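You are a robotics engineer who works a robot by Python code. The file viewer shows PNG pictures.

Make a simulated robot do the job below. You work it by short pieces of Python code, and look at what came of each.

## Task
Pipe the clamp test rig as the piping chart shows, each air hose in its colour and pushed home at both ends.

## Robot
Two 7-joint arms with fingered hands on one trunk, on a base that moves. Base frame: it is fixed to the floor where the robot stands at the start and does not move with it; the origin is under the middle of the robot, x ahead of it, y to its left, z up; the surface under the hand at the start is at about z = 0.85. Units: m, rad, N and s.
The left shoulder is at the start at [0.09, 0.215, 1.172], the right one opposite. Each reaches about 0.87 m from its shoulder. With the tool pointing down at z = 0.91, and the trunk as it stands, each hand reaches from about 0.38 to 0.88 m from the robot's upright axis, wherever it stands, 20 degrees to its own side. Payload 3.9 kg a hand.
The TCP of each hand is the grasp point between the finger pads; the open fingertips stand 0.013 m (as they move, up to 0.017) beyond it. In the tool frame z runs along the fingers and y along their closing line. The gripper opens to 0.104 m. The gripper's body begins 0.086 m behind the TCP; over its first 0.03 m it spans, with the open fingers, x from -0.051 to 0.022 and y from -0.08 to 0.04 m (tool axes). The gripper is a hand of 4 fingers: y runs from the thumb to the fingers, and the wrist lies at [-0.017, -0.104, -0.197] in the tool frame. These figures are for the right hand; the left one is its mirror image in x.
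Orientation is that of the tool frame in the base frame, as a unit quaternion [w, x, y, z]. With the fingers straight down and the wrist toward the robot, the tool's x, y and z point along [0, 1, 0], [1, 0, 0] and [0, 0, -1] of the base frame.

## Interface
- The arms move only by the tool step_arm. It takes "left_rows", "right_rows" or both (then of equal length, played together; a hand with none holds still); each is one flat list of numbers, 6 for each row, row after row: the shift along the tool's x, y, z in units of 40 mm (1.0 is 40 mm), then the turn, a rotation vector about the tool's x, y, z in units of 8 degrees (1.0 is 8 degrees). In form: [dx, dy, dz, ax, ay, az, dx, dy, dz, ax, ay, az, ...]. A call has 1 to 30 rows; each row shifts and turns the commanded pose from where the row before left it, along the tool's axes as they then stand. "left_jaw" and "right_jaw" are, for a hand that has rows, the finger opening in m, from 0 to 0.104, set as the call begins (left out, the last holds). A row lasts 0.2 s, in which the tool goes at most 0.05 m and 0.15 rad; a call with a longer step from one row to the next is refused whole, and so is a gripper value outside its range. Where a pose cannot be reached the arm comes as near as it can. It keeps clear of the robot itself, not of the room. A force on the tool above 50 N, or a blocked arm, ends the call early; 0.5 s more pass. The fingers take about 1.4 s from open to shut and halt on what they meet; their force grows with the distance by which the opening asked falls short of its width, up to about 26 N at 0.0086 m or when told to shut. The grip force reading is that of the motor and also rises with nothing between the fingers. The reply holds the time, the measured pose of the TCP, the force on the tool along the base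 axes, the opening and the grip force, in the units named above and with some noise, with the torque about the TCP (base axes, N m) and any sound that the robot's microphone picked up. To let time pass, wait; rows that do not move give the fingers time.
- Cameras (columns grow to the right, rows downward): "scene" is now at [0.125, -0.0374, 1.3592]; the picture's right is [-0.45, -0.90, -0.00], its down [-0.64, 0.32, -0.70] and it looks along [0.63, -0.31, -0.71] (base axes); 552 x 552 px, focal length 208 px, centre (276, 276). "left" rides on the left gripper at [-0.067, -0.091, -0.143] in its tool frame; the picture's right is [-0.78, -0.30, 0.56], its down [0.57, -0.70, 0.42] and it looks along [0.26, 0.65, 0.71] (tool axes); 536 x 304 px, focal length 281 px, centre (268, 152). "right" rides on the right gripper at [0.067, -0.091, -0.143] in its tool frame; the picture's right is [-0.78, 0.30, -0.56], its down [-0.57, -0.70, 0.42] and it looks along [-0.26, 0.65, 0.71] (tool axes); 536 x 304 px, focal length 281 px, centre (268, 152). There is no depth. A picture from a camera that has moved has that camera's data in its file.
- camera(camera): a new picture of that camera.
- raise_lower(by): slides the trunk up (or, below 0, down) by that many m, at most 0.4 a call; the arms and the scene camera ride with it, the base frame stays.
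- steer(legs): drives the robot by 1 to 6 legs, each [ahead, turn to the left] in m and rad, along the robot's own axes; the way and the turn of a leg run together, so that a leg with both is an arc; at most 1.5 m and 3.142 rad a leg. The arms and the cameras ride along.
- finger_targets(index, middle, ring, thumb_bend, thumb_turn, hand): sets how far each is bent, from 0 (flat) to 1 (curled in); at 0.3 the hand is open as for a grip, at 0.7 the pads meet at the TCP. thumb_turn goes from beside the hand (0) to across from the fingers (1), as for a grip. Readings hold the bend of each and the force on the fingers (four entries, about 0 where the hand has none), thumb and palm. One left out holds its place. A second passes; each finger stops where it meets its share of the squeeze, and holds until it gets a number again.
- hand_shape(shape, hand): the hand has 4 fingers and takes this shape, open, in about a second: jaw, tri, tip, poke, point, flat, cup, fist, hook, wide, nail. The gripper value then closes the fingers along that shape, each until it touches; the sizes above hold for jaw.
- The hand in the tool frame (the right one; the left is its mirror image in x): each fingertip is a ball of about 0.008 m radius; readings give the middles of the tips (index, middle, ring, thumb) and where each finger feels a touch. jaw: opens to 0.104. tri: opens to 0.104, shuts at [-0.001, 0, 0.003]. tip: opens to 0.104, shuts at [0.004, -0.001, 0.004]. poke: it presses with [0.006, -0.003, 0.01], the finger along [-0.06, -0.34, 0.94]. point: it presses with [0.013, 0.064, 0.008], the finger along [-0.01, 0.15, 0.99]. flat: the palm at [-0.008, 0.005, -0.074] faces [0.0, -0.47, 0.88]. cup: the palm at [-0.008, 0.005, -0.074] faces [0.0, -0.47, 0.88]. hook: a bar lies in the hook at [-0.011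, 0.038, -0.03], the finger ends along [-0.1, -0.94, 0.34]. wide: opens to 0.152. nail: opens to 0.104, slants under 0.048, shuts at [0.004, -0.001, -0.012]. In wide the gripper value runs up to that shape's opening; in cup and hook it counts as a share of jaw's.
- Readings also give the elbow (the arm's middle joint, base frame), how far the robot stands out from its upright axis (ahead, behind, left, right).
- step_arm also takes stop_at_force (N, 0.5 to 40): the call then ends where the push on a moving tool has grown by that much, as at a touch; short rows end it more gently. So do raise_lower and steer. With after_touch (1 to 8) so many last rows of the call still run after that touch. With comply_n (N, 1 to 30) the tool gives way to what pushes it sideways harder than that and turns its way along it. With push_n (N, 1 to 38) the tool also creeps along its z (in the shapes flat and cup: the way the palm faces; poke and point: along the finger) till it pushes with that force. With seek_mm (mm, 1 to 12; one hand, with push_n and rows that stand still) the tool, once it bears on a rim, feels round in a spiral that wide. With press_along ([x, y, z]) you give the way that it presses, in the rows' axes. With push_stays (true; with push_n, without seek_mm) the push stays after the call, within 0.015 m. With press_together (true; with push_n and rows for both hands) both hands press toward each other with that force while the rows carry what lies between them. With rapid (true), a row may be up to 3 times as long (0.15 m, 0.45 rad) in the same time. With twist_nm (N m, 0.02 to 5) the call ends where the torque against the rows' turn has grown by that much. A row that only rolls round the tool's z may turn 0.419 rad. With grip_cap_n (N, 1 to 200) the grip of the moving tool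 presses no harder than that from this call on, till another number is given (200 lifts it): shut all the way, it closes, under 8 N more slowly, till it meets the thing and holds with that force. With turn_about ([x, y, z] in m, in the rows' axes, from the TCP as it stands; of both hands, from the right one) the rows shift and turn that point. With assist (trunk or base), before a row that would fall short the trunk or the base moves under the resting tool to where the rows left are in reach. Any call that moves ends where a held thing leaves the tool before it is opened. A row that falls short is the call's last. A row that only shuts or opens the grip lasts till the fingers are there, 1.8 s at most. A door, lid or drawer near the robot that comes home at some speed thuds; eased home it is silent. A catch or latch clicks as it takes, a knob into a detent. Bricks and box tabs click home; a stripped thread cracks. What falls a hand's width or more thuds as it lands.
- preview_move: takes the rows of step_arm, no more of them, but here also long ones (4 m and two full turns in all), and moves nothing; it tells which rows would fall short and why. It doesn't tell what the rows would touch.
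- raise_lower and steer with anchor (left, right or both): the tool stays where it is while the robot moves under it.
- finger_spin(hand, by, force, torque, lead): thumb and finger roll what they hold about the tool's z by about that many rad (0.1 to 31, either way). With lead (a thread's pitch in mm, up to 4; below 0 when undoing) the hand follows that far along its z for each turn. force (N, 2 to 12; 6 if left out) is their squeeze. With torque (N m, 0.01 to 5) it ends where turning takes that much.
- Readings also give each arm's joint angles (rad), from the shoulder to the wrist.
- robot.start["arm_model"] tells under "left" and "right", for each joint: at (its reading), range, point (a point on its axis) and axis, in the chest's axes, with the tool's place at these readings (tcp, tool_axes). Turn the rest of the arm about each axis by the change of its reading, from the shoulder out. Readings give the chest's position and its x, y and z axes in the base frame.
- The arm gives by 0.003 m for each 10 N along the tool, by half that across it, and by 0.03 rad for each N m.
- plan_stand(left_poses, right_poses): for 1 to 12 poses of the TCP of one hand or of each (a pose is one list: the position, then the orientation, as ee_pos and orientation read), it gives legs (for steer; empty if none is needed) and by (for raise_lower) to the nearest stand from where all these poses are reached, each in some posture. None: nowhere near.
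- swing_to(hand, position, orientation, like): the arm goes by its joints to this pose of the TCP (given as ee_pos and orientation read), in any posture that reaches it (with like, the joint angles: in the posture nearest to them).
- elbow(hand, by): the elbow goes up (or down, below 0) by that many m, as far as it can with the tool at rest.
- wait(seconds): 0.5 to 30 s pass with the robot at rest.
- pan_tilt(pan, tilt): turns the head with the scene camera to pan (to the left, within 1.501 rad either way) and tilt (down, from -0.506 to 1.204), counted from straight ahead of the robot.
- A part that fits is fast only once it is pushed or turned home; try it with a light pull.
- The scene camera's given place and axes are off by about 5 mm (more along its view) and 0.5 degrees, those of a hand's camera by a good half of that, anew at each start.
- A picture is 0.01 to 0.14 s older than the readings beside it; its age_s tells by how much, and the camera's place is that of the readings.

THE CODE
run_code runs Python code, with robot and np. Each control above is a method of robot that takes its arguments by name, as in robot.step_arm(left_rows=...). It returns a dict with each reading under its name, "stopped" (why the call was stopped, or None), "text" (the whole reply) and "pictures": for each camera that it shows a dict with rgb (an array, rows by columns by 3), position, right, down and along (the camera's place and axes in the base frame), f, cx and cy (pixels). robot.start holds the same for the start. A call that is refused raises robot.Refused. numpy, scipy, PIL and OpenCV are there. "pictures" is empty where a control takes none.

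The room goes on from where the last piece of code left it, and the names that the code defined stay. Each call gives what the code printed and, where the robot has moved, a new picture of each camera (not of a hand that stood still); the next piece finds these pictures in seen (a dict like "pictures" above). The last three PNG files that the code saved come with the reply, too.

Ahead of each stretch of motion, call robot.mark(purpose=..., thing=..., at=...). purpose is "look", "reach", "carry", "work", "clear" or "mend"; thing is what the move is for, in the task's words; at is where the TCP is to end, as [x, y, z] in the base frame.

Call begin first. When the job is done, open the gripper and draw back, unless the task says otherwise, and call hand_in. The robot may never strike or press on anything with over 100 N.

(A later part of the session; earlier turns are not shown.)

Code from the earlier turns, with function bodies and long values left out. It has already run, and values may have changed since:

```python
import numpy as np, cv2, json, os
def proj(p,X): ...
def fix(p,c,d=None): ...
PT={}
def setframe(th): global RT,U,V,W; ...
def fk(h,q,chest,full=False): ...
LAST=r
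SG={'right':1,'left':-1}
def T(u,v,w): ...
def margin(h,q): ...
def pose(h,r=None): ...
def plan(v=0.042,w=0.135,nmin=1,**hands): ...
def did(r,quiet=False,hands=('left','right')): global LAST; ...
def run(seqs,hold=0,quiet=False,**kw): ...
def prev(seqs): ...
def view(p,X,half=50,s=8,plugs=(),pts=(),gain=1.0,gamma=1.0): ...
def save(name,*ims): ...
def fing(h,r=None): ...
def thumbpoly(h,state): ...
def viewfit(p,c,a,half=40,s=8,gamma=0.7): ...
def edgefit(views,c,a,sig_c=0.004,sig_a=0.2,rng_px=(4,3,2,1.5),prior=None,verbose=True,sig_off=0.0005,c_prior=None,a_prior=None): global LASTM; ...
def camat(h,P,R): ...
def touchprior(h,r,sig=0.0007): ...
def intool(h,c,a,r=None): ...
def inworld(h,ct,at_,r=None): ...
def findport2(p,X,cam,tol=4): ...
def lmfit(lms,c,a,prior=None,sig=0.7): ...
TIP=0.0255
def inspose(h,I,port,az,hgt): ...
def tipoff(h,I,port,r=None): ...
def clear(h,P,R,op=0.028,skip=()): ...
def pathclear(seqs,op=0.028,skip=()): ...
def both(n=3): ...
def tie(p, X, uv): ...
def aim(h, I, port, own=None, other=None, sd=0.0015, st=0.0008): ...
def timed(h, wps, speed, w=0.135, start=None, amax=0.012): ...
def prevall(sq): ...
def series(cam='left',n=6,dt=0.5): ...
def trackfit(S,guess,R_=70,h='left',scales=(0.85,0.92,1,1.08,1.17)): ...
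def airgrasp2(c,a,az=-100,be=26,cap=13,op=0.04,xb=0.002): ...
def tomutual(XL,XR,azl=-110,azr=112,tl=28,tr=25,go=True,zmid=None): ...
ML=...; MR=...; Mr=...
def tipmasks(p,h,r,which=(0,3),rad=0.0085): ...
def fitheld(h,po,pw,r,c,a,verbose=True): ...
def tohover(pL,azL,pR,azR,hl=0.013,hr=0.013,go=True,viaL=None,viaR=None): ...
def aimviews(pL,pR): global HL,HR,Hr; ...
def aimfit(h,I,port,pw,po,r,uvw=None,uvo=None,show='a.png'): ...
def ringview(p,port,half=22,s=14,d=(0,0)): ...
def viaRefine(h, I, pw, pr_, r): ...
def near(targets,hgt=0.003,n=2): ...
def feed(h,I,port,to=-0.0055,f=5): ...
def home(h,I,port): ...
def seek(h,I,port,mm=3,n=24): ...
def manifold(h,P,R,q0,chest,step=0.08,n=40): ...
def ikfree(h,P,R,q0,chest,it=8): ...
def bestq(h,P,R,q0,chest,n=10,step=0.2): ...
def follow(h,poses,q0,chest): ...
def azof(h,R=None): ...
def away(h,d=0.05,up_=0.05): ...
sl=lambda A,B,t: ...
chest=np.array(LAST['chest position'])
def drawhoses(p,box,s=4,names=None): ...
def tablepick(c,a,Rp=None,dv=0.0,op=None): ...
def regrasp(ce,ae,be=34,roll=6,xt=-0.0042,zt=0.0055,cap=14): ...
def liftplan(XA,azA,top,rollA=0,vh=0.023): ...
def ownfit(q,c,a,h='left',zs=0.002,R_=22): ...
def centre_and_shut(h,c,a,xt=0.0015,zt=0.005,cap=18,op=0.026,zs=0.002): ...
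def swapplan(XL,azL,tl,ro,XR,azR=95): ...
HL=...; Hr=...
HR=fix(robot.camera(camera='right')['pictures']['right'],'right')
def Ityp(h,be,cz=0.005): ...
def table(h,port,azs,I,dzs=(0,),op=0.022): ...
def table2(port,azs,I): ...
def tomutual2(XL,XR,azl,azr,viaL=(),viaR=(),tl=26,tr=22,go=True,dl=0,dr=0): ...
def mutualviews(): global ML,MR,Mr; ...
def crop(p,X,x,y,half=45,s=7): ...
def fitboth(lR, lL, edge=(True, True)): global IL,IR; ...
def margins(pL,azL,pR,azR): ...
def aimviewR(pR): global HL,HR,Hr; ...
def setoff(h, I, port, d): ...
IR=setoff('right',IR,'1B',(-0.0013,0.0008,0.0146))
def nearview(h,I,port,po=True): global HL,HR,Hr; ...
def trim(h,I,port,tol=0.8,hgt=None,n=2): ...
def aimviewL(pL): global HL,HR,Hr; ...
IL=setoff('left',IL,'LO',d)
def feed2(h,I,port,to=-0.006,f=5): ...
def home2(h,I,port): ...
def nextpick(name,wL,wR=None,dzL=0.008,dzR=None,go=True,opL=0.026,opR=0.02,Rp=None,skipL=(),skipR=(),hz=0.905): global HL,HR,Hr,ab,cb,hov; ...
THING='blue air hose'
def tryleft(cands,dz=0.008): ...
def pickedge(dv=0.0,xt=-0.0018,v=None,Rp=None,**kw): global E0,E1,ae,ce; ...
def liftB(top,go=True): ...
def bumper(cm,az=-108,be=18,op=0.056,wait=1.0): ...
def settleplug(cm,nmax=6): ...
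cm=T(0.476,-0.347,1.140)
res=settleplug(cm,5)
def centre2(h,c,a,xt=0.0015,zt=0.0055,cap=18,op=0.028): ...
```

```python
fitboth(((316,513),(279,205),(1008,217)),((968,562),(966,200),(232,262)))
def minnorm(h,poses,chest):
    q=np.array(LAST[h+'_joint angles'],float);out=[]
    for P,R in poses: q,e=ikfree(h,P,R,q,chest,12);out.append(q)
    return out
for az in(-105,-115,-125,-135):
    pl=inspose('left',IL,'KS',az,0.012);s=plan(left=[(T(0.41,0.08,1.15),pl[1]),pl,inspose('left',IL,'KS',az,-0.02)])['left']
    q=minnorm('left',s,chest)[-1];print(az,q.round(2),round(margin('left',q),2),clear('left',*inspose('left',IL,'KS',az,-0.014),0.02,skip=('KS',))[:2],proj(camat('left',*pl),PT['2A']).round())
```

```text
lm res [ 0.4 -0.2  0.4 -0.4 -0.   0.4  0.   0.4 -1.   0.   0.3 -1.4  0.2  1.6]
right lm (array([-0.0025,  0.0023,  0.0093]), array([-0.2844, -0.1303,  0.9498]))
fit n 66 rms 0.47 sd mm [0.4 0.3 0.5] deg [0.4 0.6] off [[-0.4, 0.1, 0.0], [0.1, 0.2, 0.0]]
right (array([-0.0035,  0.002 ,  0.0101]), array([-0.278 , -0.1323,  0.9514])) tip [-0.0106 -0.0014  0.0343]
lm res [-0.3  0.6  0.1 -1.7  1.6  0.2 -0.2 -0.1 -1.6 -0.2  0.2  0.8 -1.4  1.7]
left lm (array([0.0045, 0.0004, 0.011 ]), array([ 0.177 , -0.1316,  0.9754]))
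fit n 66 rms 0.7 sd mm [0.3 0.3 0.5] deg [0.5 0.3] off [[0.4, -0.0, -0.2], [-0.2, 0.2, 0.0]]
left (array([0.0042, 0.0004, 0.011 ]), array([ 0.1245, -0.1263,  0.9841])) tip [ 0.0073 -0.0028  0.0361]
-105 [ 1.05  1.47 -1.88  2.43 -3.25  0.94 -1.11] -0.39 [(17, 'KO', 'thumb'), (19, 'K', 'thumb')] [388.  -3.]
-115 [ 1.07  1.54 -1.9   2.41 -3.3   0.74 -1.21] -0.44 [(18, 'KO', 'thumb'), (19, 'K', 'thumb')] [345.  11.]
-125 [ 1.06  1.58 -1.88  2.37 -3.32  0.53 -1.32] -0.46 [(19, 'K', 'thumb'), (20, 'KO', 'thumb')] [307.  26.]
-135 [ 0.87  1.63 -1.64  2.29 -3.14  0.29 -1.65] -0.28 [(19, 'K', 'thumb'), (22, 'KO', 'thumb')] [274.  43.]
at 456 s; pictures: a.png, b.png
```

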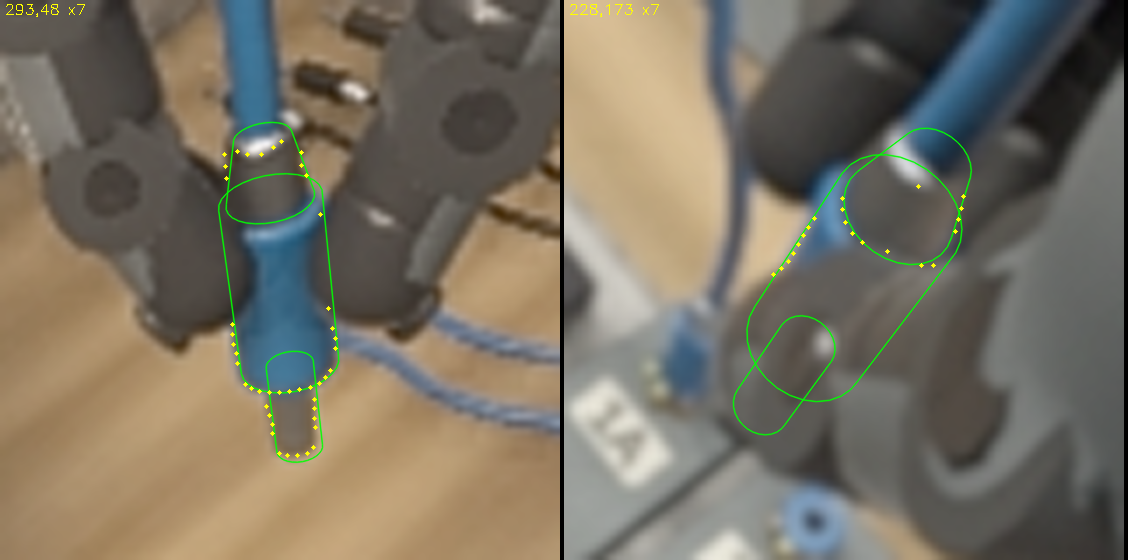

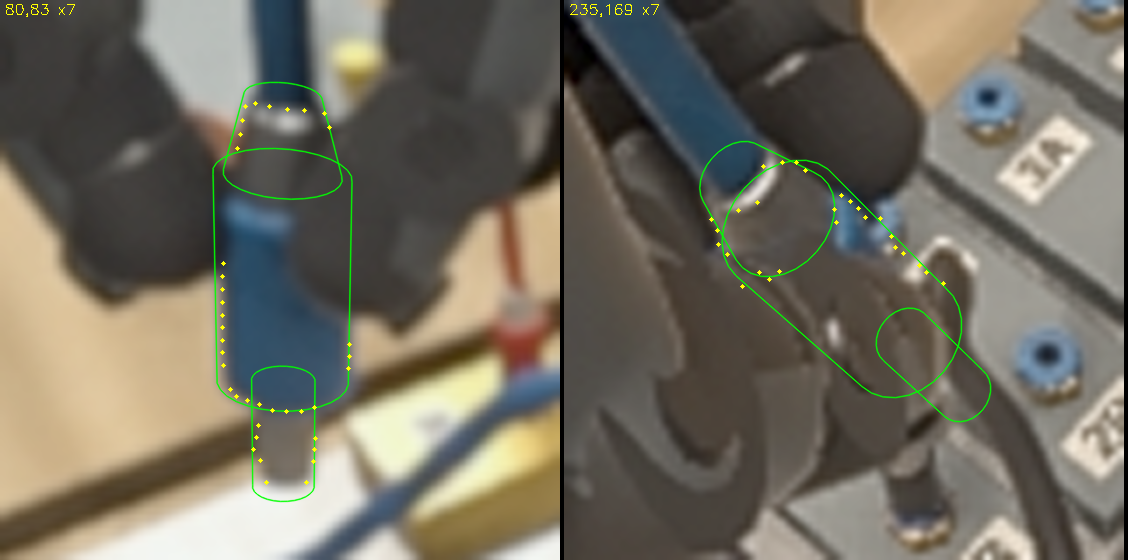

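```python
def fitheld(h,po,pw,r,c,a,verbose=True):
    c,a=edgefit([(po,['sl','st','fe','front','tip','neck','rear'],tipmasks(po,h,r),1),(pw,['neck','rear'],tipmasks(pw,h,r,(0,),0.007)+[thumbpoly(h,'shut')],1)],c,a,sig_c=0.002,sig_a=0.12,sig_off=0.0004,rng_px=(2,1.5,1.2,1.2),prior=touchprior(h,r,0.002),verbose=verbose)
    return c,a
def fitboth(lR,lL,edge=(True,True)):
    # lX=(tip, neck, ferrule rim's near point) in the other view and neck in the own view, as pixels of the x7 crops
    global IR,IL
    pl,pr=pose('left',Mr),pose('right',Mr)
    for h,l,po,pw,P,e,nm in(('right',lR,ML,MR,pr[0],edge[0],'a.png'),('left',lL,MR,ML,pl[0],edge[1],'b.png')):
        c,a=inworld(h,*Ityp(h,15),Mr);lm=[]
        for (t,p,X),xy in zip(((0.025,po,P-0.005*W),(-0.0205,po,P-0.005*W),(-0.0205,pw,P)),(l[0],l[1],l[3])):
            if xy is not None: lm.append((p,t,crop(p,X,xy[0]%634,xy[1])))
        tp=touchprior(h,Mr,0.002)
        def pri(c,a):
            out=list(tp(c,a))
            if l[2] is not None:
                w=po['position']-c;w-=a*(w@a);w/=np.linalg.norm(w)
                out.append((proj(po,c-0.012*a+0.0053*w)[1]-crop(po,P-0.005*W,l[2][0]%634,l[2][1])[1])/0.7)
            return out
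        c,a=lmfit(lm,c,a,prior=pri,sig=0.7);I=intool(h,c,a,Mr);print(h,'lm',I,'tip',(I[0]+I[1]*TIP).round(4))
        if e: c,a=fitheld(h,po,pw,Mr,c,a)
        I=intool(h,c,a,Mr);print(h,I,'tip',(I[0]+I[1]*TIP).round(4))
        save(nm,viewfit(po,c,a,40,7),viewfit(pw,c,a,40,7))
        if h=='right': IR=I
        else: IL=I
fitboth(((316,513),(279,203),(298,297),(1008,217)),((968,560),(966,195),(968,300),(232,262)))
```

```text
lm res [ 0.1 -0.1 -0.   0.5 -0.3  0.3  0.1  0.5 -1.1 -0.   0.3 -0.9  0.   1.1 -1.1]
right lm (array([-0.0026,  0.0024,  0.0096]), array([-0.291 , -0.131 ,  0.9477])) tip [-0.0101 -0.0009  0.0338]
fit n 64 rms 0.55 sd mm [0.4 0.4 0.5] deg [0.4 0.6] off [[-0.1, 0.1, 0.0], [0.0, 0.0, -0.0]]
right (array([-0.0031,  0.0022,  0.01  ]), array([-0.2856, -0.1312,  0.9493])) tip [-0.0104 -0.0011  0.0342]
lm res [-0.1  0.3  0.5 -0.5  1.3  0.4 -0.1  0.1 -1.7 -0.2  0.2  0.6 -1.1  1.2 -1. ]
left lm (array([0.0051, 0.0005, 0.0111]), array([ 0.1926, -0.134 ,  0.9721])) tip [ 0.01   -0.003   0.0359]
fit n 59 rms 0.5 sd mm [0.3 0.4 0.5] deg [0.5 0.3] off [[0.0, 0.1, -0.1], [-0.2, -0.0, -0.0]]
left (array([0.0055, 0.0005, 0.0119]), array([ 0.2151, -0.1331,  0.9675])) tip [ 0.011  -0.0029  0.0365]
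at 456 s; pictures: a.png, b.png
```

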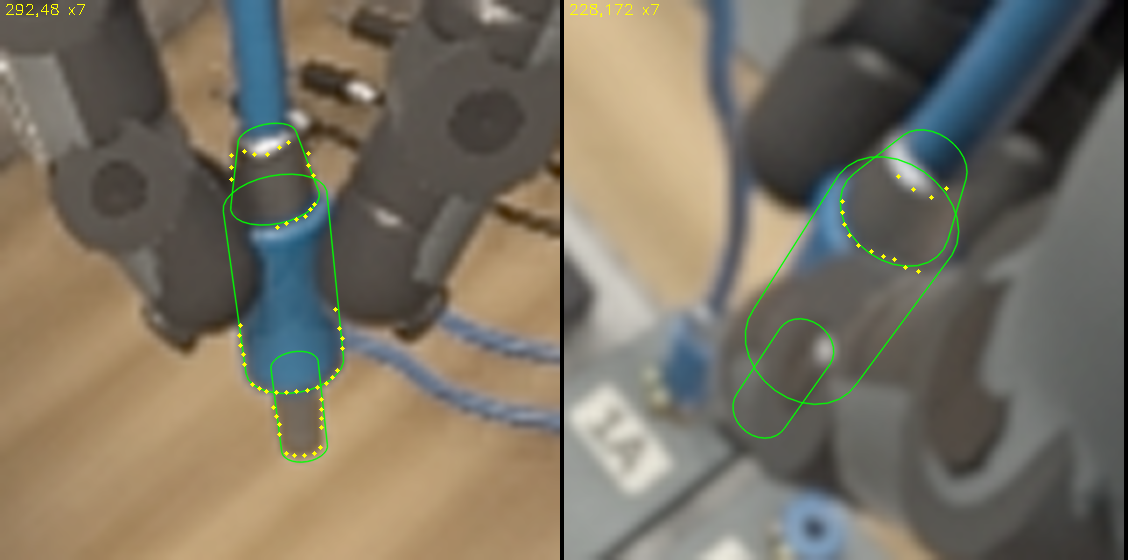

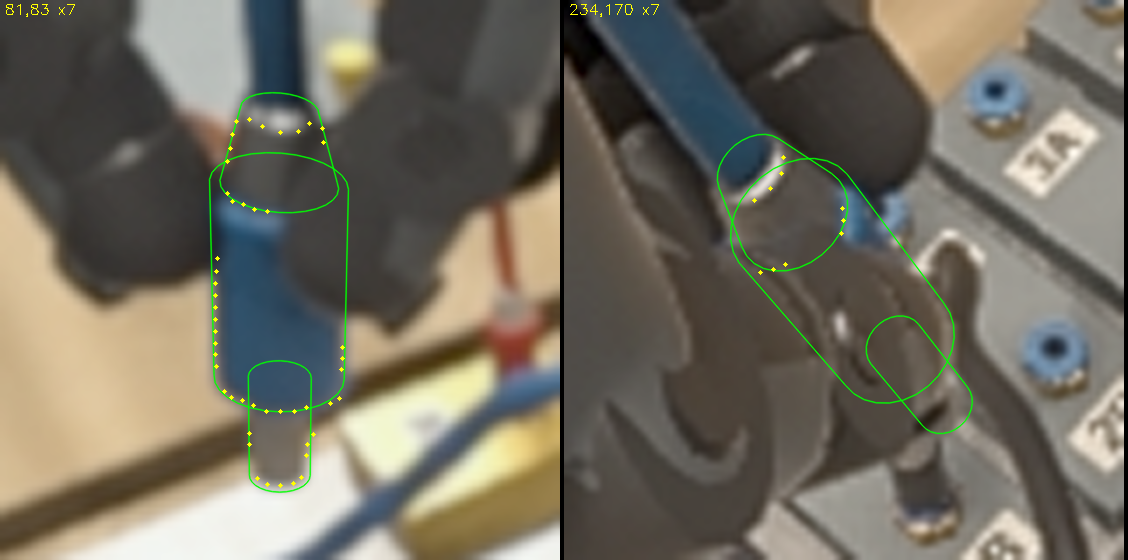

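```python
print(LAST['left_elbow'])
P,R=pose('left');man=manifold('left',P,R,LAST['left_joint angles'],chest,0.25,9)
def endq(h,q,poses):
    m=9
    for P,R in poses: q,e=ikfree(h,P,R,q,chest,12);m=min(m,margin(h,q))
    return q,m
for az in(-115,-128):
    pl=inspose('left',IL,'KS',az,0.012);s=plan(left=[(T(0.41,0.08,1.15),pl[1]),pl,inspose('left',IL,'KS',az,-0.02)])['left']
    for q in man[::2]:
        qe,m=endq('left',q,s);print(az,'elbow',fk('left',q,chest,True)[2][3].round(2),round(margin('left',q),2),'->',qe.round(2),round(m,2))
```

```text
[0.1947, 0.4738, 1.4533]
-115 elbow [0.19 0.45 1.21] 0.25 -> [-0.57  0.98 -0.12  2.17 -2.36  0.52 -2.86] -0.0
-115 elbow [0.19 0.48 1.29] 0.25 -> [-0.49  1.17 -0.22  2.2  -2.49  0.46 -2.56] 0.01
-115 elbow [0.19 0.49 1.36] 0.24 -> [ 0.26  1.6  -1.03  2.35 -3.12  0.51 -1.5 ] -0.26
-115 elbow [0.19 0.48 1.4 ] 0.22 -> [ 0.6   1.62 -1.4   2.38 -3.25  0.55 -1.32] -0.39
-115 elbow [0.19 0.48 1.44] 0.22 -> [ 0.93  1.6  -1.77  2.39 -3.36  0.6  -1.16] -0.5
-115 elbow [0.19 0.47 1.47] 0.22 -> [ 1.25  1.52 -2.12  2.4  -3.47  0.67 -0.97] -0.6
-115 elbow [0.19 0.45 1.5 ] 0.23 -> [ 1.6   1.26 -2.54  2.4  -3.59  0.85 -0.63] -0.73
-115 elbow [0.19 0.42 1.54] 0.1 -> [ 2.61  2.58 -3.42  2.13 -2.56  0.35 -2.55] -0.85
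-115 elbow [0.19 0.39 1.58] -0.14 -> [ 1.76  0.71 -3.13  2.16 -0.79 -1.14 -2.94] -0.88
-115 elbow [0.19 0.38 1.59] -0.25 -> [ 1.74  0.84 -3.07  2.16 -0.83 -1.08 -3.03] -0.9
-128 elbow [0.19 0.45 1.21] 0.25 -> [-0.55  0.91 -0.11  2.05 -1.92  0.57 -3.49] -0.49
-128 elbow [0.19 0.48 1.29] 0.25 -> [-0.35  1.35 -0.41  2.07 -1.94  0.25 -3.11] -0.1
-128 elbow [0.19 0.49 1.36] 0.24 -> [ 0.01  1.56 -0.76  2.15 -2.42  0.18 -2.4 ] -0.14
-128 elbow [0.19 0.48 1.4 ] 0.22 -> [ 0.47  1.64 -1.23  2.26 -3.    0.25 -1.71] -0.14
-128 elbow [0.19 0.48 1.44] 0.22 -> [ 0.8   1.64 -1.58  2.31 -3.25  0.3  -1.42] -0.39
-128 elbow [0.19 0.47 1.47] 0.22 -> [ 1.05  1.62 -1.87  2.33 -3.42  0.36 -1.22] -0.56
-128 elbow [0.19 0.45 1.5 ] 0.23 -> [ 1.19  1.59 -2.04  2.35 -3.52  0.4  -1.11] -0.65
-128 elbow [0.19 0.42 1.54] 0.1 -> [ 2.68  2.53 -3.54  1.97 -1.74  0.22 -3.5 ] -0.97
-128 elbow [0.19 0.39 1.58] -0.14 -> [ 3.34  2.23 -4.13  2.05 -2.68  0.14 -2.16] -1.58
-128 elbow [0.19 0.38 1.59] -0.25 -> [ 3.31  2.24 -4.11  2.04 -2.63  0.13 -2.22] -1.54
at 456 s; pictures: none, as the robot has not moved
```

```python
robot.mark(purpose="carry",thing=THING,at=[float(x) for x in inspose('left',IL,'KS',-115,0.012)[0]])
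did(robot.elbow(hand='left',by=-0.165),hands=('left',));print(LAST['left_elbow'])
pl=inspose('left',IL,'KS',-115,0.012);pr=inspose('right',IR,'2A',105,0.012)
viaL=[(T(0.415,0.075,1.165),sl(pose('left')[1],pl[1],0.4)),(T(0.403,0.108,1.07),sl(pose('left')[1],pl[1],0.8))];viaR=[(T(0.555,-0.17,1.10),pr[1])]
tohover('KS',-115,'2A',105,0.012,0.012,go=False,viaL=viaL,viaR=viaR)
```

```text
t 458.5 stopped None
  left pinch [ 0.4296 -0.0585  1.1872] F [-0.2, 0.3, -0.5] open 0.0041 grip 18.2 q [0.567, 1.269, -0.412, 2.281, -1.845, 1.072, -2.176]
[0.1952, 0.4829, 1.2889]
left home clearance [(17, 'KO', 'thumb'), (20, 'K', 'thumb'), (60, 'plate', 'thumb')]
right home clearance [(17, 'manifold', 'thumb'), (21, '1A', 'index'), (24, '2B', 'thumb')]
 clearance left [((41, 'KO', 'thumb'), 12), ((50, 'KO', 'thumb'), 11), ((53, '1B-LO', 'middle'), 0)]
 clearance right [((24, '1A', 'index'), 12), ((25, '1A-LS', 'index'), 11), ((26, '1A-LS', 'index'), 10)]
gap (93, 'index', 'index') right port in left cam [342.  26.] left port in right cam [-404.  131.]
13 rows: every row is in reach
left fingertips at the last pose, as now bent (base frame): [[0.365, 0.2, 0.964], [0.367, 0.218, 0.959], [0.354, 0.254, 1.02], [0.347, 0.211, 0.961]]
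right fingertips at the last pose, as now bent (base frame): [[0.587, 0.013, 0.958], [0.596, -0.003, 0.952], [0.598, -0.046, 1.009], [0.573, -0.004, 0.954]]
at 458 s; pictures: scene
```

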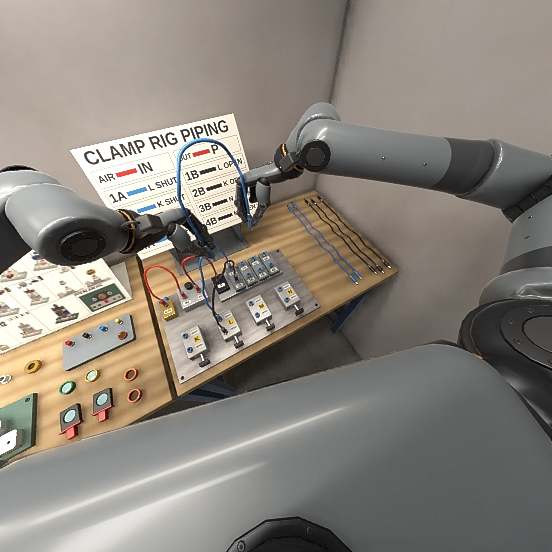

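```python
if tohover('KS',-115,'2A',105,0.012,0.012,viaL=viaL,viaR=viaR): aimviews('KS','2A')
```

```text
left home clearance [(17, 'KO', 'thumb'), (20, 'K', 'thumb'), (60, 'plate', 'thumb')]
right home clearance [(17, 'manifold', 'thumb'), (21, '1A', 'index'), (24, '2B', 'thumb')]
 clearance left [((41, 'KO', 'thumb'), 12), ((50, 'KO', 'thumb'), 11), ((53, '1B-LO', 'middle'), 0)]
 clearance right [((24, '1A', 'index'), 12), ((25, '1A-LS', 'index'), 11), ((26, '1A-LS', 'index'), 10)]
gap (93, 'index', 'index') right port in left cam [342.  26.] left port in right cam [-404.  131.]
13 rows: every row is in reach
left fingertips at the last pose, as now bent (base frame): [[0.365, 0.2, 0.964], [0.367, 0.218, 0.959], [0.354, 0.254, 1.02], [0.347, 0.211, 0.961]]
right fingertips at the last pose, as now bent (base frame): [[0.587, 0.013, 0.958], [0.596, -0.003, 0.952], [0.598, -0.046, 1.009], [0.573, -0.004, 0.954]]
t 461.5 stopped None
  left pinch [0.4006 0.1058 0.9627] F [-0.3, -0.2, -0.2] open 0.0032 grip 18.1 q [-0.593, 1.143, -0.049, 2.285, -2.356, 0.539, -2.683]
  right pinch [ 0.5612 -0.1476  0.9547] F [0.1, -0.1, 1.2] open 0.0061 grip 14.3 q [0.803, 0.792, -1.262, 1.709, 0.681, -0.511, 0.883]
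  > left joints allow a turn about the tool's z of: [0.175, -0.524]
  > right joints allow a turn about the tool's z of: [2.793, -0.175]
  err left [2.8 2.9 2.2] mm 0.35 deg
  err right [-1.4  1.   0.8] mm 0.31 deg
   left_bend [0.69, 0.7, 1.0, 0.67, 1.0]
   left_finger forces [10.8, 10.0, 0.1, 0.0, 17.0, 0.1]
   left_fingertips [[-0.0085, 0.0087, 0.0039], [0.0112, 0.0067, 0.0041], [0.0297, -0.0039, -0.0635], [-0.0001, -0.011, 0.0009]]
   left_touch [[-0.0039, 0.0058, 0.003], [0.0067, 0.0043, 0.0076], None, [0.0, -0.0051, 0.0028]]
   left_wrist_torque [0.03, -0.01, -0.05]
   right_bend [0.7, 0.7, 1.0, 0.67, 1.0]
   right_finger forces [5.3, 8.7, 0.0, 0.0, 10.7, 0.0]
   right_fingertips [[0.0081, 0.0092, 0.0029], [-0.0108, 0.0086, 0.0036], [-0.0306, -0.004, -0.0637], [-0.0002, -0.0107, 0.0022]]
   right_touch [[0.0047, 0.0055, 0.0024], [-0.0066, 0.0063, 0.0057], None, [0.0001, -0.0046, 0.0027]]
   right_wrist_torque [0.03, -0.04, 0.01]
tipoff L [ 2.6  2.9 14.2] R [-1.5  1.1 12.8]
at 462 s; pictures: scene, right, left, a.png, b.png
```

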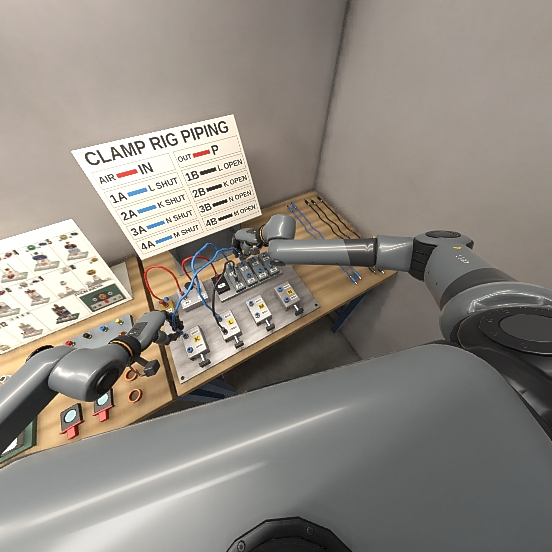

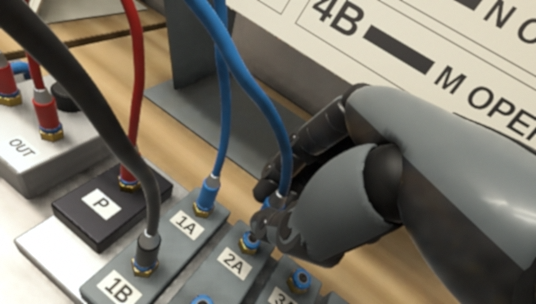

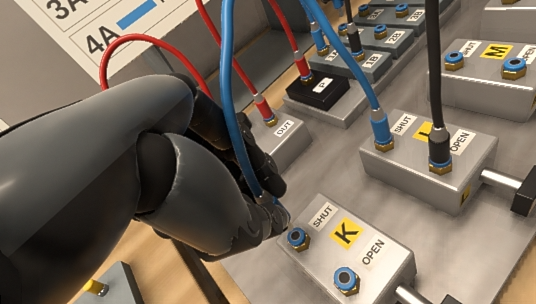

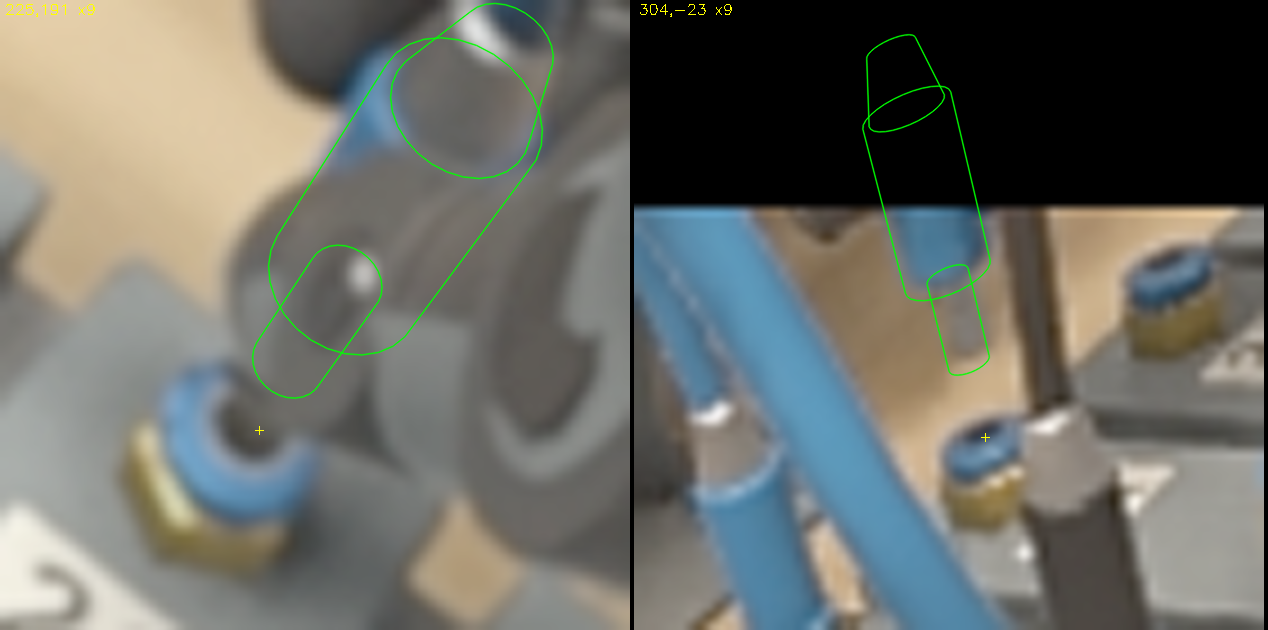

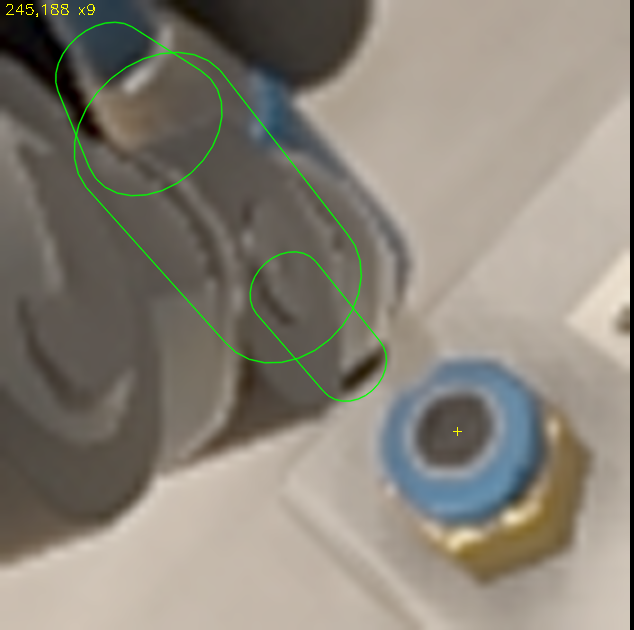

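```python
c0,a0=inworld('left',*IL);P,R=pose('left')
save('b.png',view(HL,c0+0.008*a0,30,16,gamma=0.6))
def xonly(h,I,sy=0.0004,say=0.03,sz=0.001):
    def pri(c,a):
        ct,at_=intool(h,c,a);return [(ct[1]-I[0][1])/sy,(at_[1]-I[1][1])/say,(ct[2]-I[0][2])/sz]
    return pri
cg,ag=inworld('left',IL[0]+[-0.0035,0,0],np.array([0.11,-0.133,0.985]))
c,a=edgefit([(HL,['sl','st','front','neck','rear','tip'],tipmasks(HL,'left',Hr,(0,),0.007)+[thumbpoly('left','shut')],1)],cg,ag,sig_c=0.003,sig_a=0.15,sig_off=1e-5,rng_px=(2.5,1.5,1.2),prior=xonly('left',IL))
IL2=intool('left',c,a);print(IL2,tipoff('left',IL2,'KS'));save('a.png',viewfit(HL,c,a,30,14))
```

```text
fit n 33 rms 0.52 sd mm [0.4 0.1 0.6] deg [0.4 0.4] off [[0.0, 0.0, 0.1]]
(array([0.0025, 0.0002, 0.0124]), array([ 0.1411, -0.2066,  0.9682])) [-1.5 -0.5 14.5]
at 462 s; pictures: b.png, a.png
```

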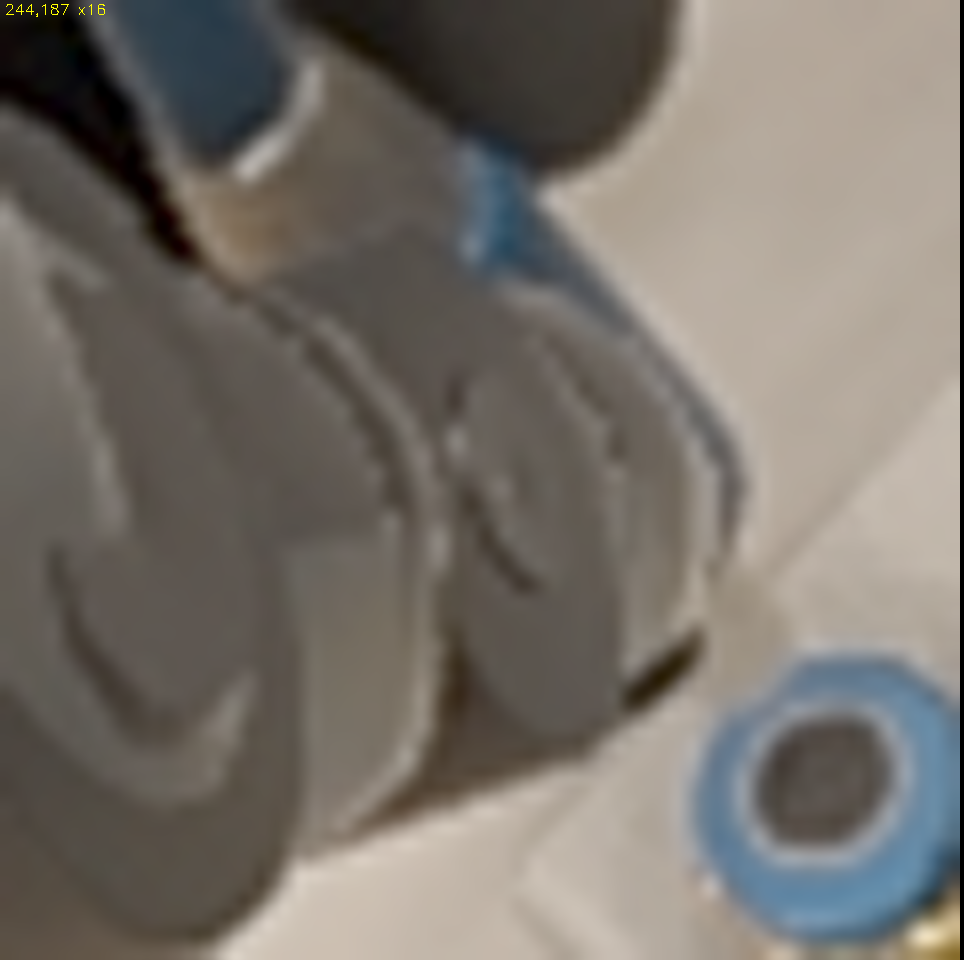

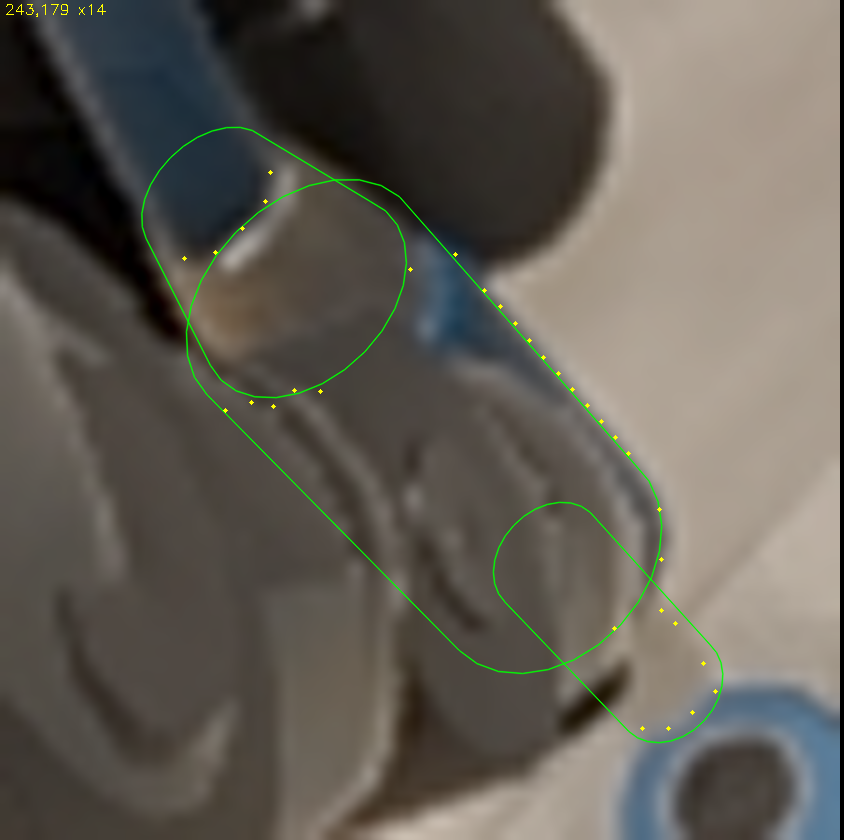

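```python
IL=IL2
d=aim('right',IR,'2A',(HR,np.array([252.8,228.2])),(HL,np.array([342.9,25.7]),(340.6,15.9)),sd=0.001,st=0.001)
IR=setoff('right',IR,'2A',d)
okR=home2('right',IR,'2A');fing('right')
if okR:
    pl=inspose('left',IL,'KS',-115,0.006);sq=plan(left=[pl],v=0.01,w=0.05);r=prev(sq)
    if 'every row' in r['text']:
        robot.mark(purpose="work",thing=THING,at=[float(x) for x in inspose('left',IL,'KS',-115,-0.0135)[0]])
        run(sq);HL,HR,Hr=both(3);c0,a0=inworld('left',*IL)
        c,a=edgefit([(HL,['sl','st','front','neck','rear','tip'],tipmasks(HL,'left',Hr,(0,),0.007)+[thumbpoly('left','shut')],1)],c0,a0,sig_c=0.001,sig_a=0.05,sig_off=1e-5,rng_px=(2,1.5,1.2),prior=xonly('left',IL))
        IL2=intool('left',c,a);print(IL2,tipoff('left',IL2,'KS'));save('a.png',view(HL,PT['KS'],25,12,[(c,a)],pts=[PT['KS']],gamma=0.6),view(HL,PT['KS'],25,12,gamma=0.6))
```

```text
aim: tip-port [-2.  -1.3 12.3] port shift [3.4 4.2 2.5] tip shift [2.9 1.7 2. ] res [0.1 4.3 3.  0.9]
right feed [ 2.1  0.9 -1.5] [0.7 0.4 3.9] 
t 480.7 stopped stopped in row 2 (right hand): it sank and bears again, or is held from two sides; the commanded pose is now the measured one
  right pinch [ 0.5666 -0.1412  0.9268] F [-2.9, -0.4, 5.3] open 0.0054 grip 19.6 q [0.771, 0.724, -1.257, 1.611, 0.702, -0.461, 0.824]
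  > right joints allow a turn about the tool's z of: [2.618, -0.175]
  > the right tool went since the first touch: [0.0015, 0.0044, -0.0137]
  > stopped in row 2 (right hand): it sank and bears again, or is held from two sides; the commanded pose is now the measured one
seek [  3.2   5.8 -15.8] [-2.9  0.4  5.3]
took 19.2
   right_bend [0.69, 0.69, 1.0, 0.68, 1.0]
   right_finger forces [11.5, 13.6, 0.0, 0.0, 19.5, 0.1]
   right_fingertips [[0.0083, 0.0098, 0.0025], [-0.0108, 0.0086, 0.0036], [-0.0306, -0.004, -0.0637], [0.0012, -0.0082, 0.0012]]
   right_touch [[0.0045, 0.0074, 0.0023], [-0.0074, 0.0065, 0.0034], None, [0.0001, -0.0035, 0.0031]]
   right_wrist_torque [-0.01, 0.01, 0.01]
at 481 s; pictures: scene, right
```

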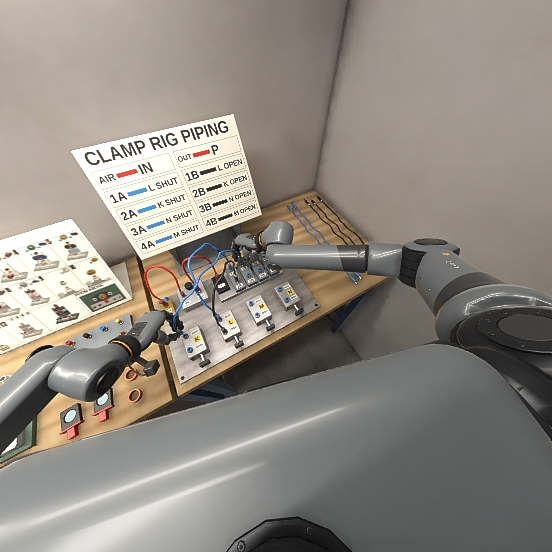

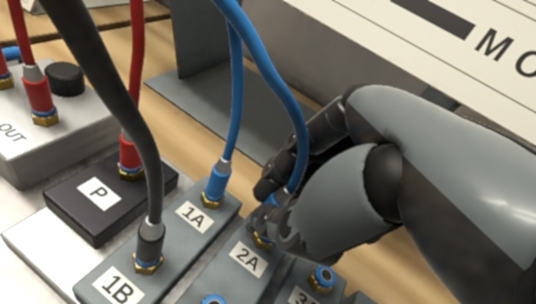

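```python
HL,HR,Hr=both(4)
save('a.png',view(HR,PT['2A'],35,9,pts=[PT['2A']],gamma=0.6),view(HL,PT['2A'],25,12,pts=[PT['2A']],gamma=0.6));print(proj(HR,PT['2A']),proj(HL,PT['2A']))
```

```text
[268.9009 230.1138] [342.9265  25.5124]
at 484 s; pictures: a.png
```

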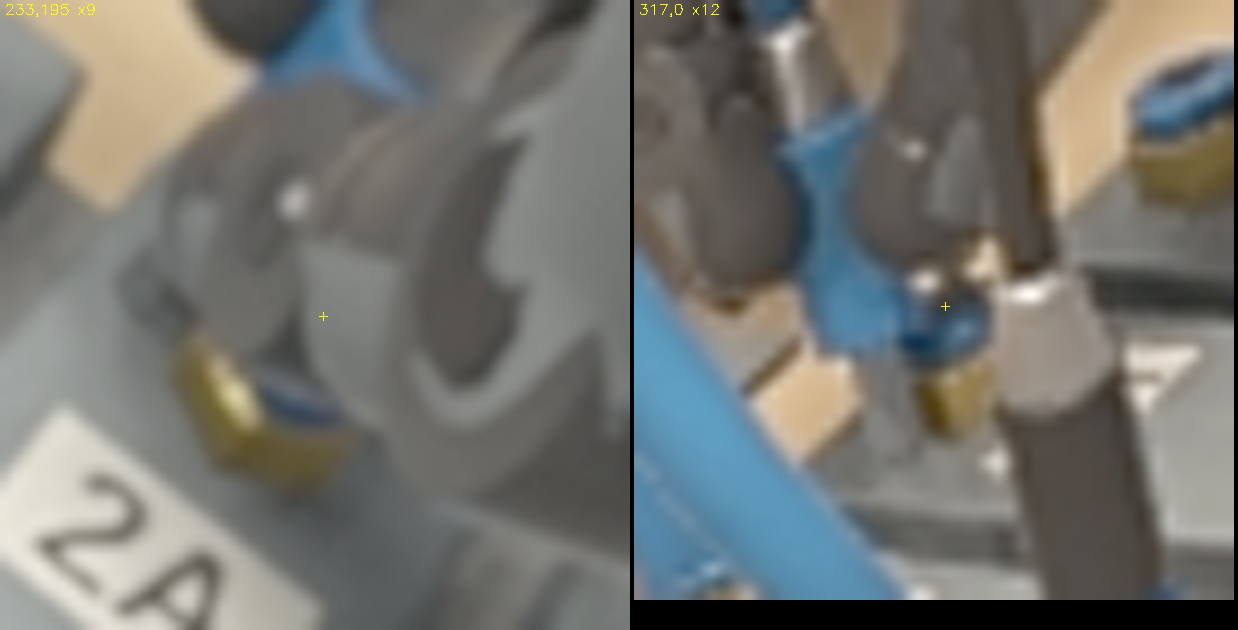

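```python
HLt=tie(HL,PT['3A'],findport2(HL,PT['3A'],'left',4)) if findport2(HL,PT['3A'],'left',4) is not None else HL
c0,a0=inworld('right',*IR);fing('right')
save('b.png',view(HR,pose('right')[0],45,7,gamma=0.6),view(HL,c0,30,10,gamma=0.6))
```

```text
right_bend [0.69, 0.69, 1.0, 0.68, 1.0]
   right_finger forces [11.5, 13.6, 0.0, 0.0, 19.5, 0.1]
   right_fingertips [[0.0083, 0.0098, 0.0025], [-0.0108, 0.0086, 0.0036], [-0.0306, -0.004, -0.0637], [0.0012, -0.0082, 0.0012]]
   right_touch [[0.0045, 0.0074, 0.0023], [-0.0074, 0.0065, 0.0034], None, [0.0001, -0.0035, 0.0031]]
   right_wrist_torque [-0.01, 0.01, 0.01]
at 484 s; pictures: b.png
```

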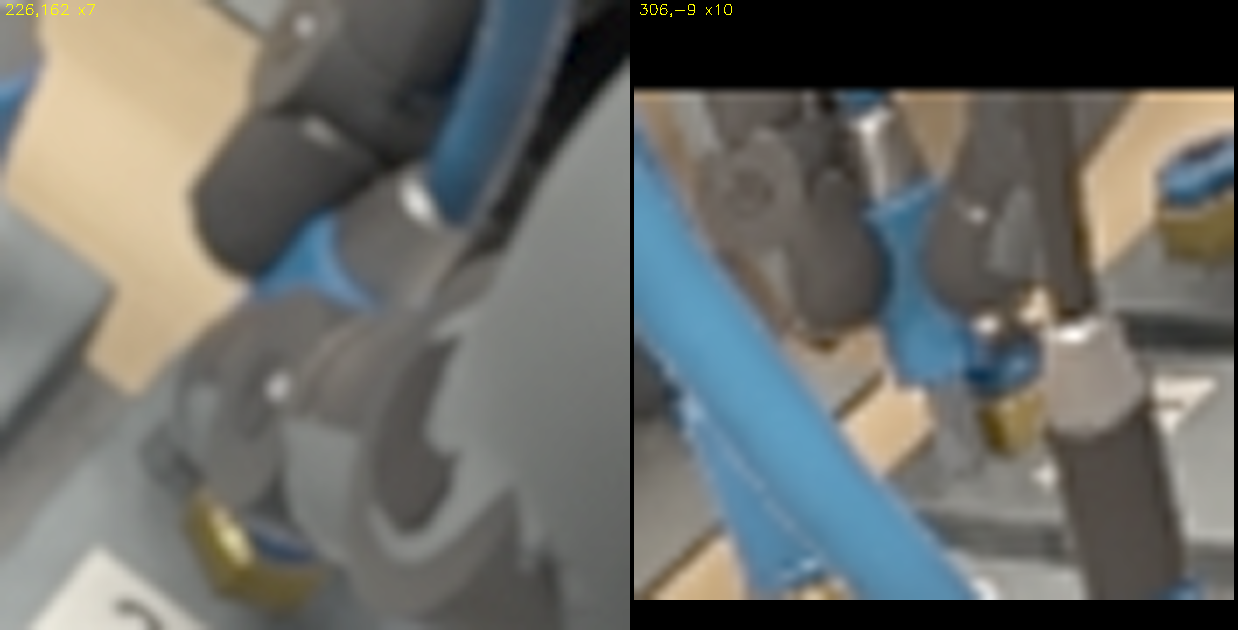

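```python
c,a=lmfit([(HR,-0.0205,(289.6,189.1)),(HR,0.025,(251.0,226.6)),(HL,-0.0205,(329.4,2.2)),(HL,0.025,(338.8,37.2))],c0,a0,prior=touchprior('right',LAST,0.002),sig=0.7)
IRn=intool('right',c,a);print(IRn,a@RT,tipoff('right',IRn,'2A'))
save('a.png',view(HR,c,40,7,[(c,a)],gamma=0.6),view(HL,c,28,10,[(c,a)],gamma=0.6))
```

```text
lm res [-0.1  0.1 -0.1 -0.4  0.4  0.7  0.5 -0.9  0.2  0.7  1.3 -0.5  0.1  0.4 -0.1  1. ]
(array([-0.0021,  0.0038,  0.0057]), array([-0.0796, -0.2772,  0.9575])) [-0.207   0.1778 -0.962 ] [-0.3 11.9 -9.7]
at 484 s; pictures: a.png
```

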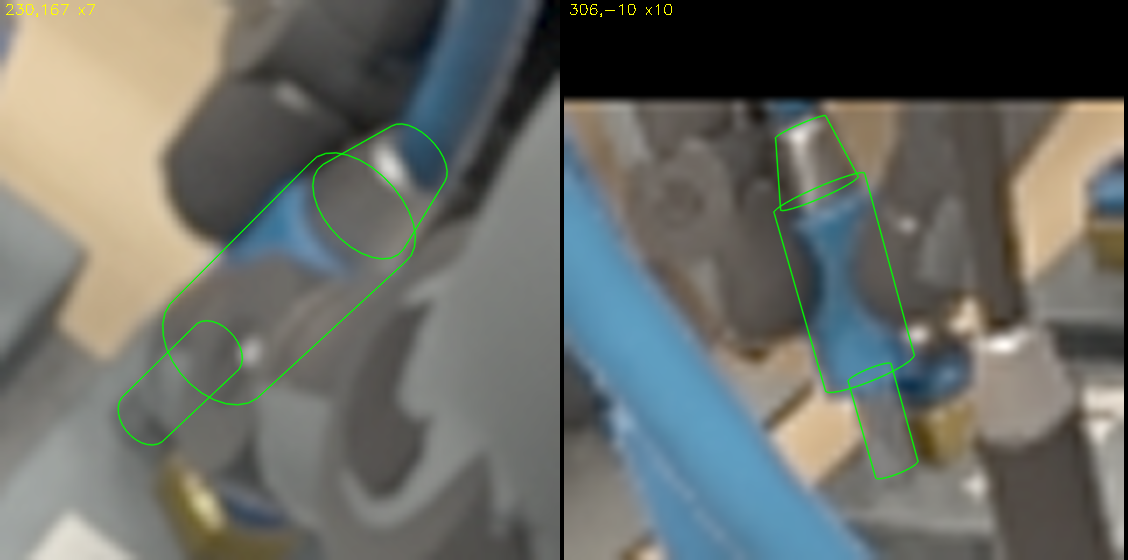

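```python
IR=IRn;p0,R0=pose('right');pr=inspose('right',IR,'2A',105,0.008)
print(clear('right',*inspose('right',IR,'2A',105,-0.014),0.02,skip=('2A',)))
sq=plan(right=[(p0+0.02*W,R0),pr],v=0.012,w=0.08);pathclear(sq,0.012,skip=('2A',));r=prev(sq)
def cropuv(p,X,x,y,half,s):
    uv=proj(p,X);return np.array([int(uv[0])-half+x/s,int(uv[1])-half+y/s])
def aimview(h,I,port,other=True):
    global HL,HR,Hr
    HL,HR,Hr=both(4);c,a=inworld(h,*I);pw,po=(HR,HL) if h=='right' else (HL,HR);print('tipoff',tipoff(h,I,port))
    ps=[pw,po] if other else [pw]
    save('a.png',*[view(p,PT[port],25,12,gamma=0.7) for p in ps]);save('b.png',*[view(p,PT[port],50,6,[(c,a)],pts=[PT[port]],gamma=0.6) for p in ps])
def aimpx(h,I,port,hw,ho=None,to=None,**kw):
    # pixels are those of the x12 crops of aimview (second crop begins at x=604)
    pw,po=(HR,HL) if h=='right' else (HL,HR);f=lambda p,q:cropuv(p,PT[port],q[0]%604,q[1],25,12)
    return aim(h,I,port,(pw,f(pw,hw)) if hw else None,(po,f(po,ho),f(po,to)) if ho else None,**({'sd':0.001,'st':0.001}|kw))
if 'every row' in r['text']:
    robot.mark(purpose="mend",thing=THING,at=[float(x) for x in pr[0]])
    run(sq);fing('right');aimview('right',IR,'2A')
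```

```text
[(9, 'manifold', 'thumb'), (19, '2B', 'thumb'), (19, '1A', 'index')]
 clearance right [((15, '1A', 'index'), 0), ((15, '1A', 'index'), 1), ((17, '1A', 'index'), 2)]
7 rows: every row is in reach
right fingertips at the last pose, as now bent (base frame): [[0.586, 0.012, 0.945], [0.596, -0.005, 0.942], [0.581, -0.041, 1.003], [0.575, -0.003, 0.942]]
t 488.3 stopped None
  right pinch [ 0.5605 -0.1473  0.9421] F [-0.2, 0.5, -1.8] open 0.0057 grip 17.8 q [0.571, 0.679, -1.124, 1.707, 0.143, -0.606, 0.967]
  > right joints allow a turn about the tool's z of: [1.92, -4.887]
  err right [-0.8  0.6 -1.4] mm 0.34 deg
   right_bend [0.7, 0.69, 1.0, 0.68, 1.0]
   right_finger forces [9.6, 14.8, 0.0, 0.1, 15.8, 0.1]
   right_fingertips [[0.0076, 0.0092, 0.0032], [-0.0113, 0.0095, 0.0039], [-0.0306, -0.004, -0.0637], [0.0002, -0.009, 0.0016]]
   right_touch [[0.0044, 0.0071, 0.002], [-0.007, 0.0073, 0.0042], None, [-0.0013, -0.0035, 0.0031]]
   right_wrist_torque [-0.02, -0.01, -0.01]
tipoff [-1.   0.6  6.6]
at 489 s; pictures: scene, right, a.png, b.png
```

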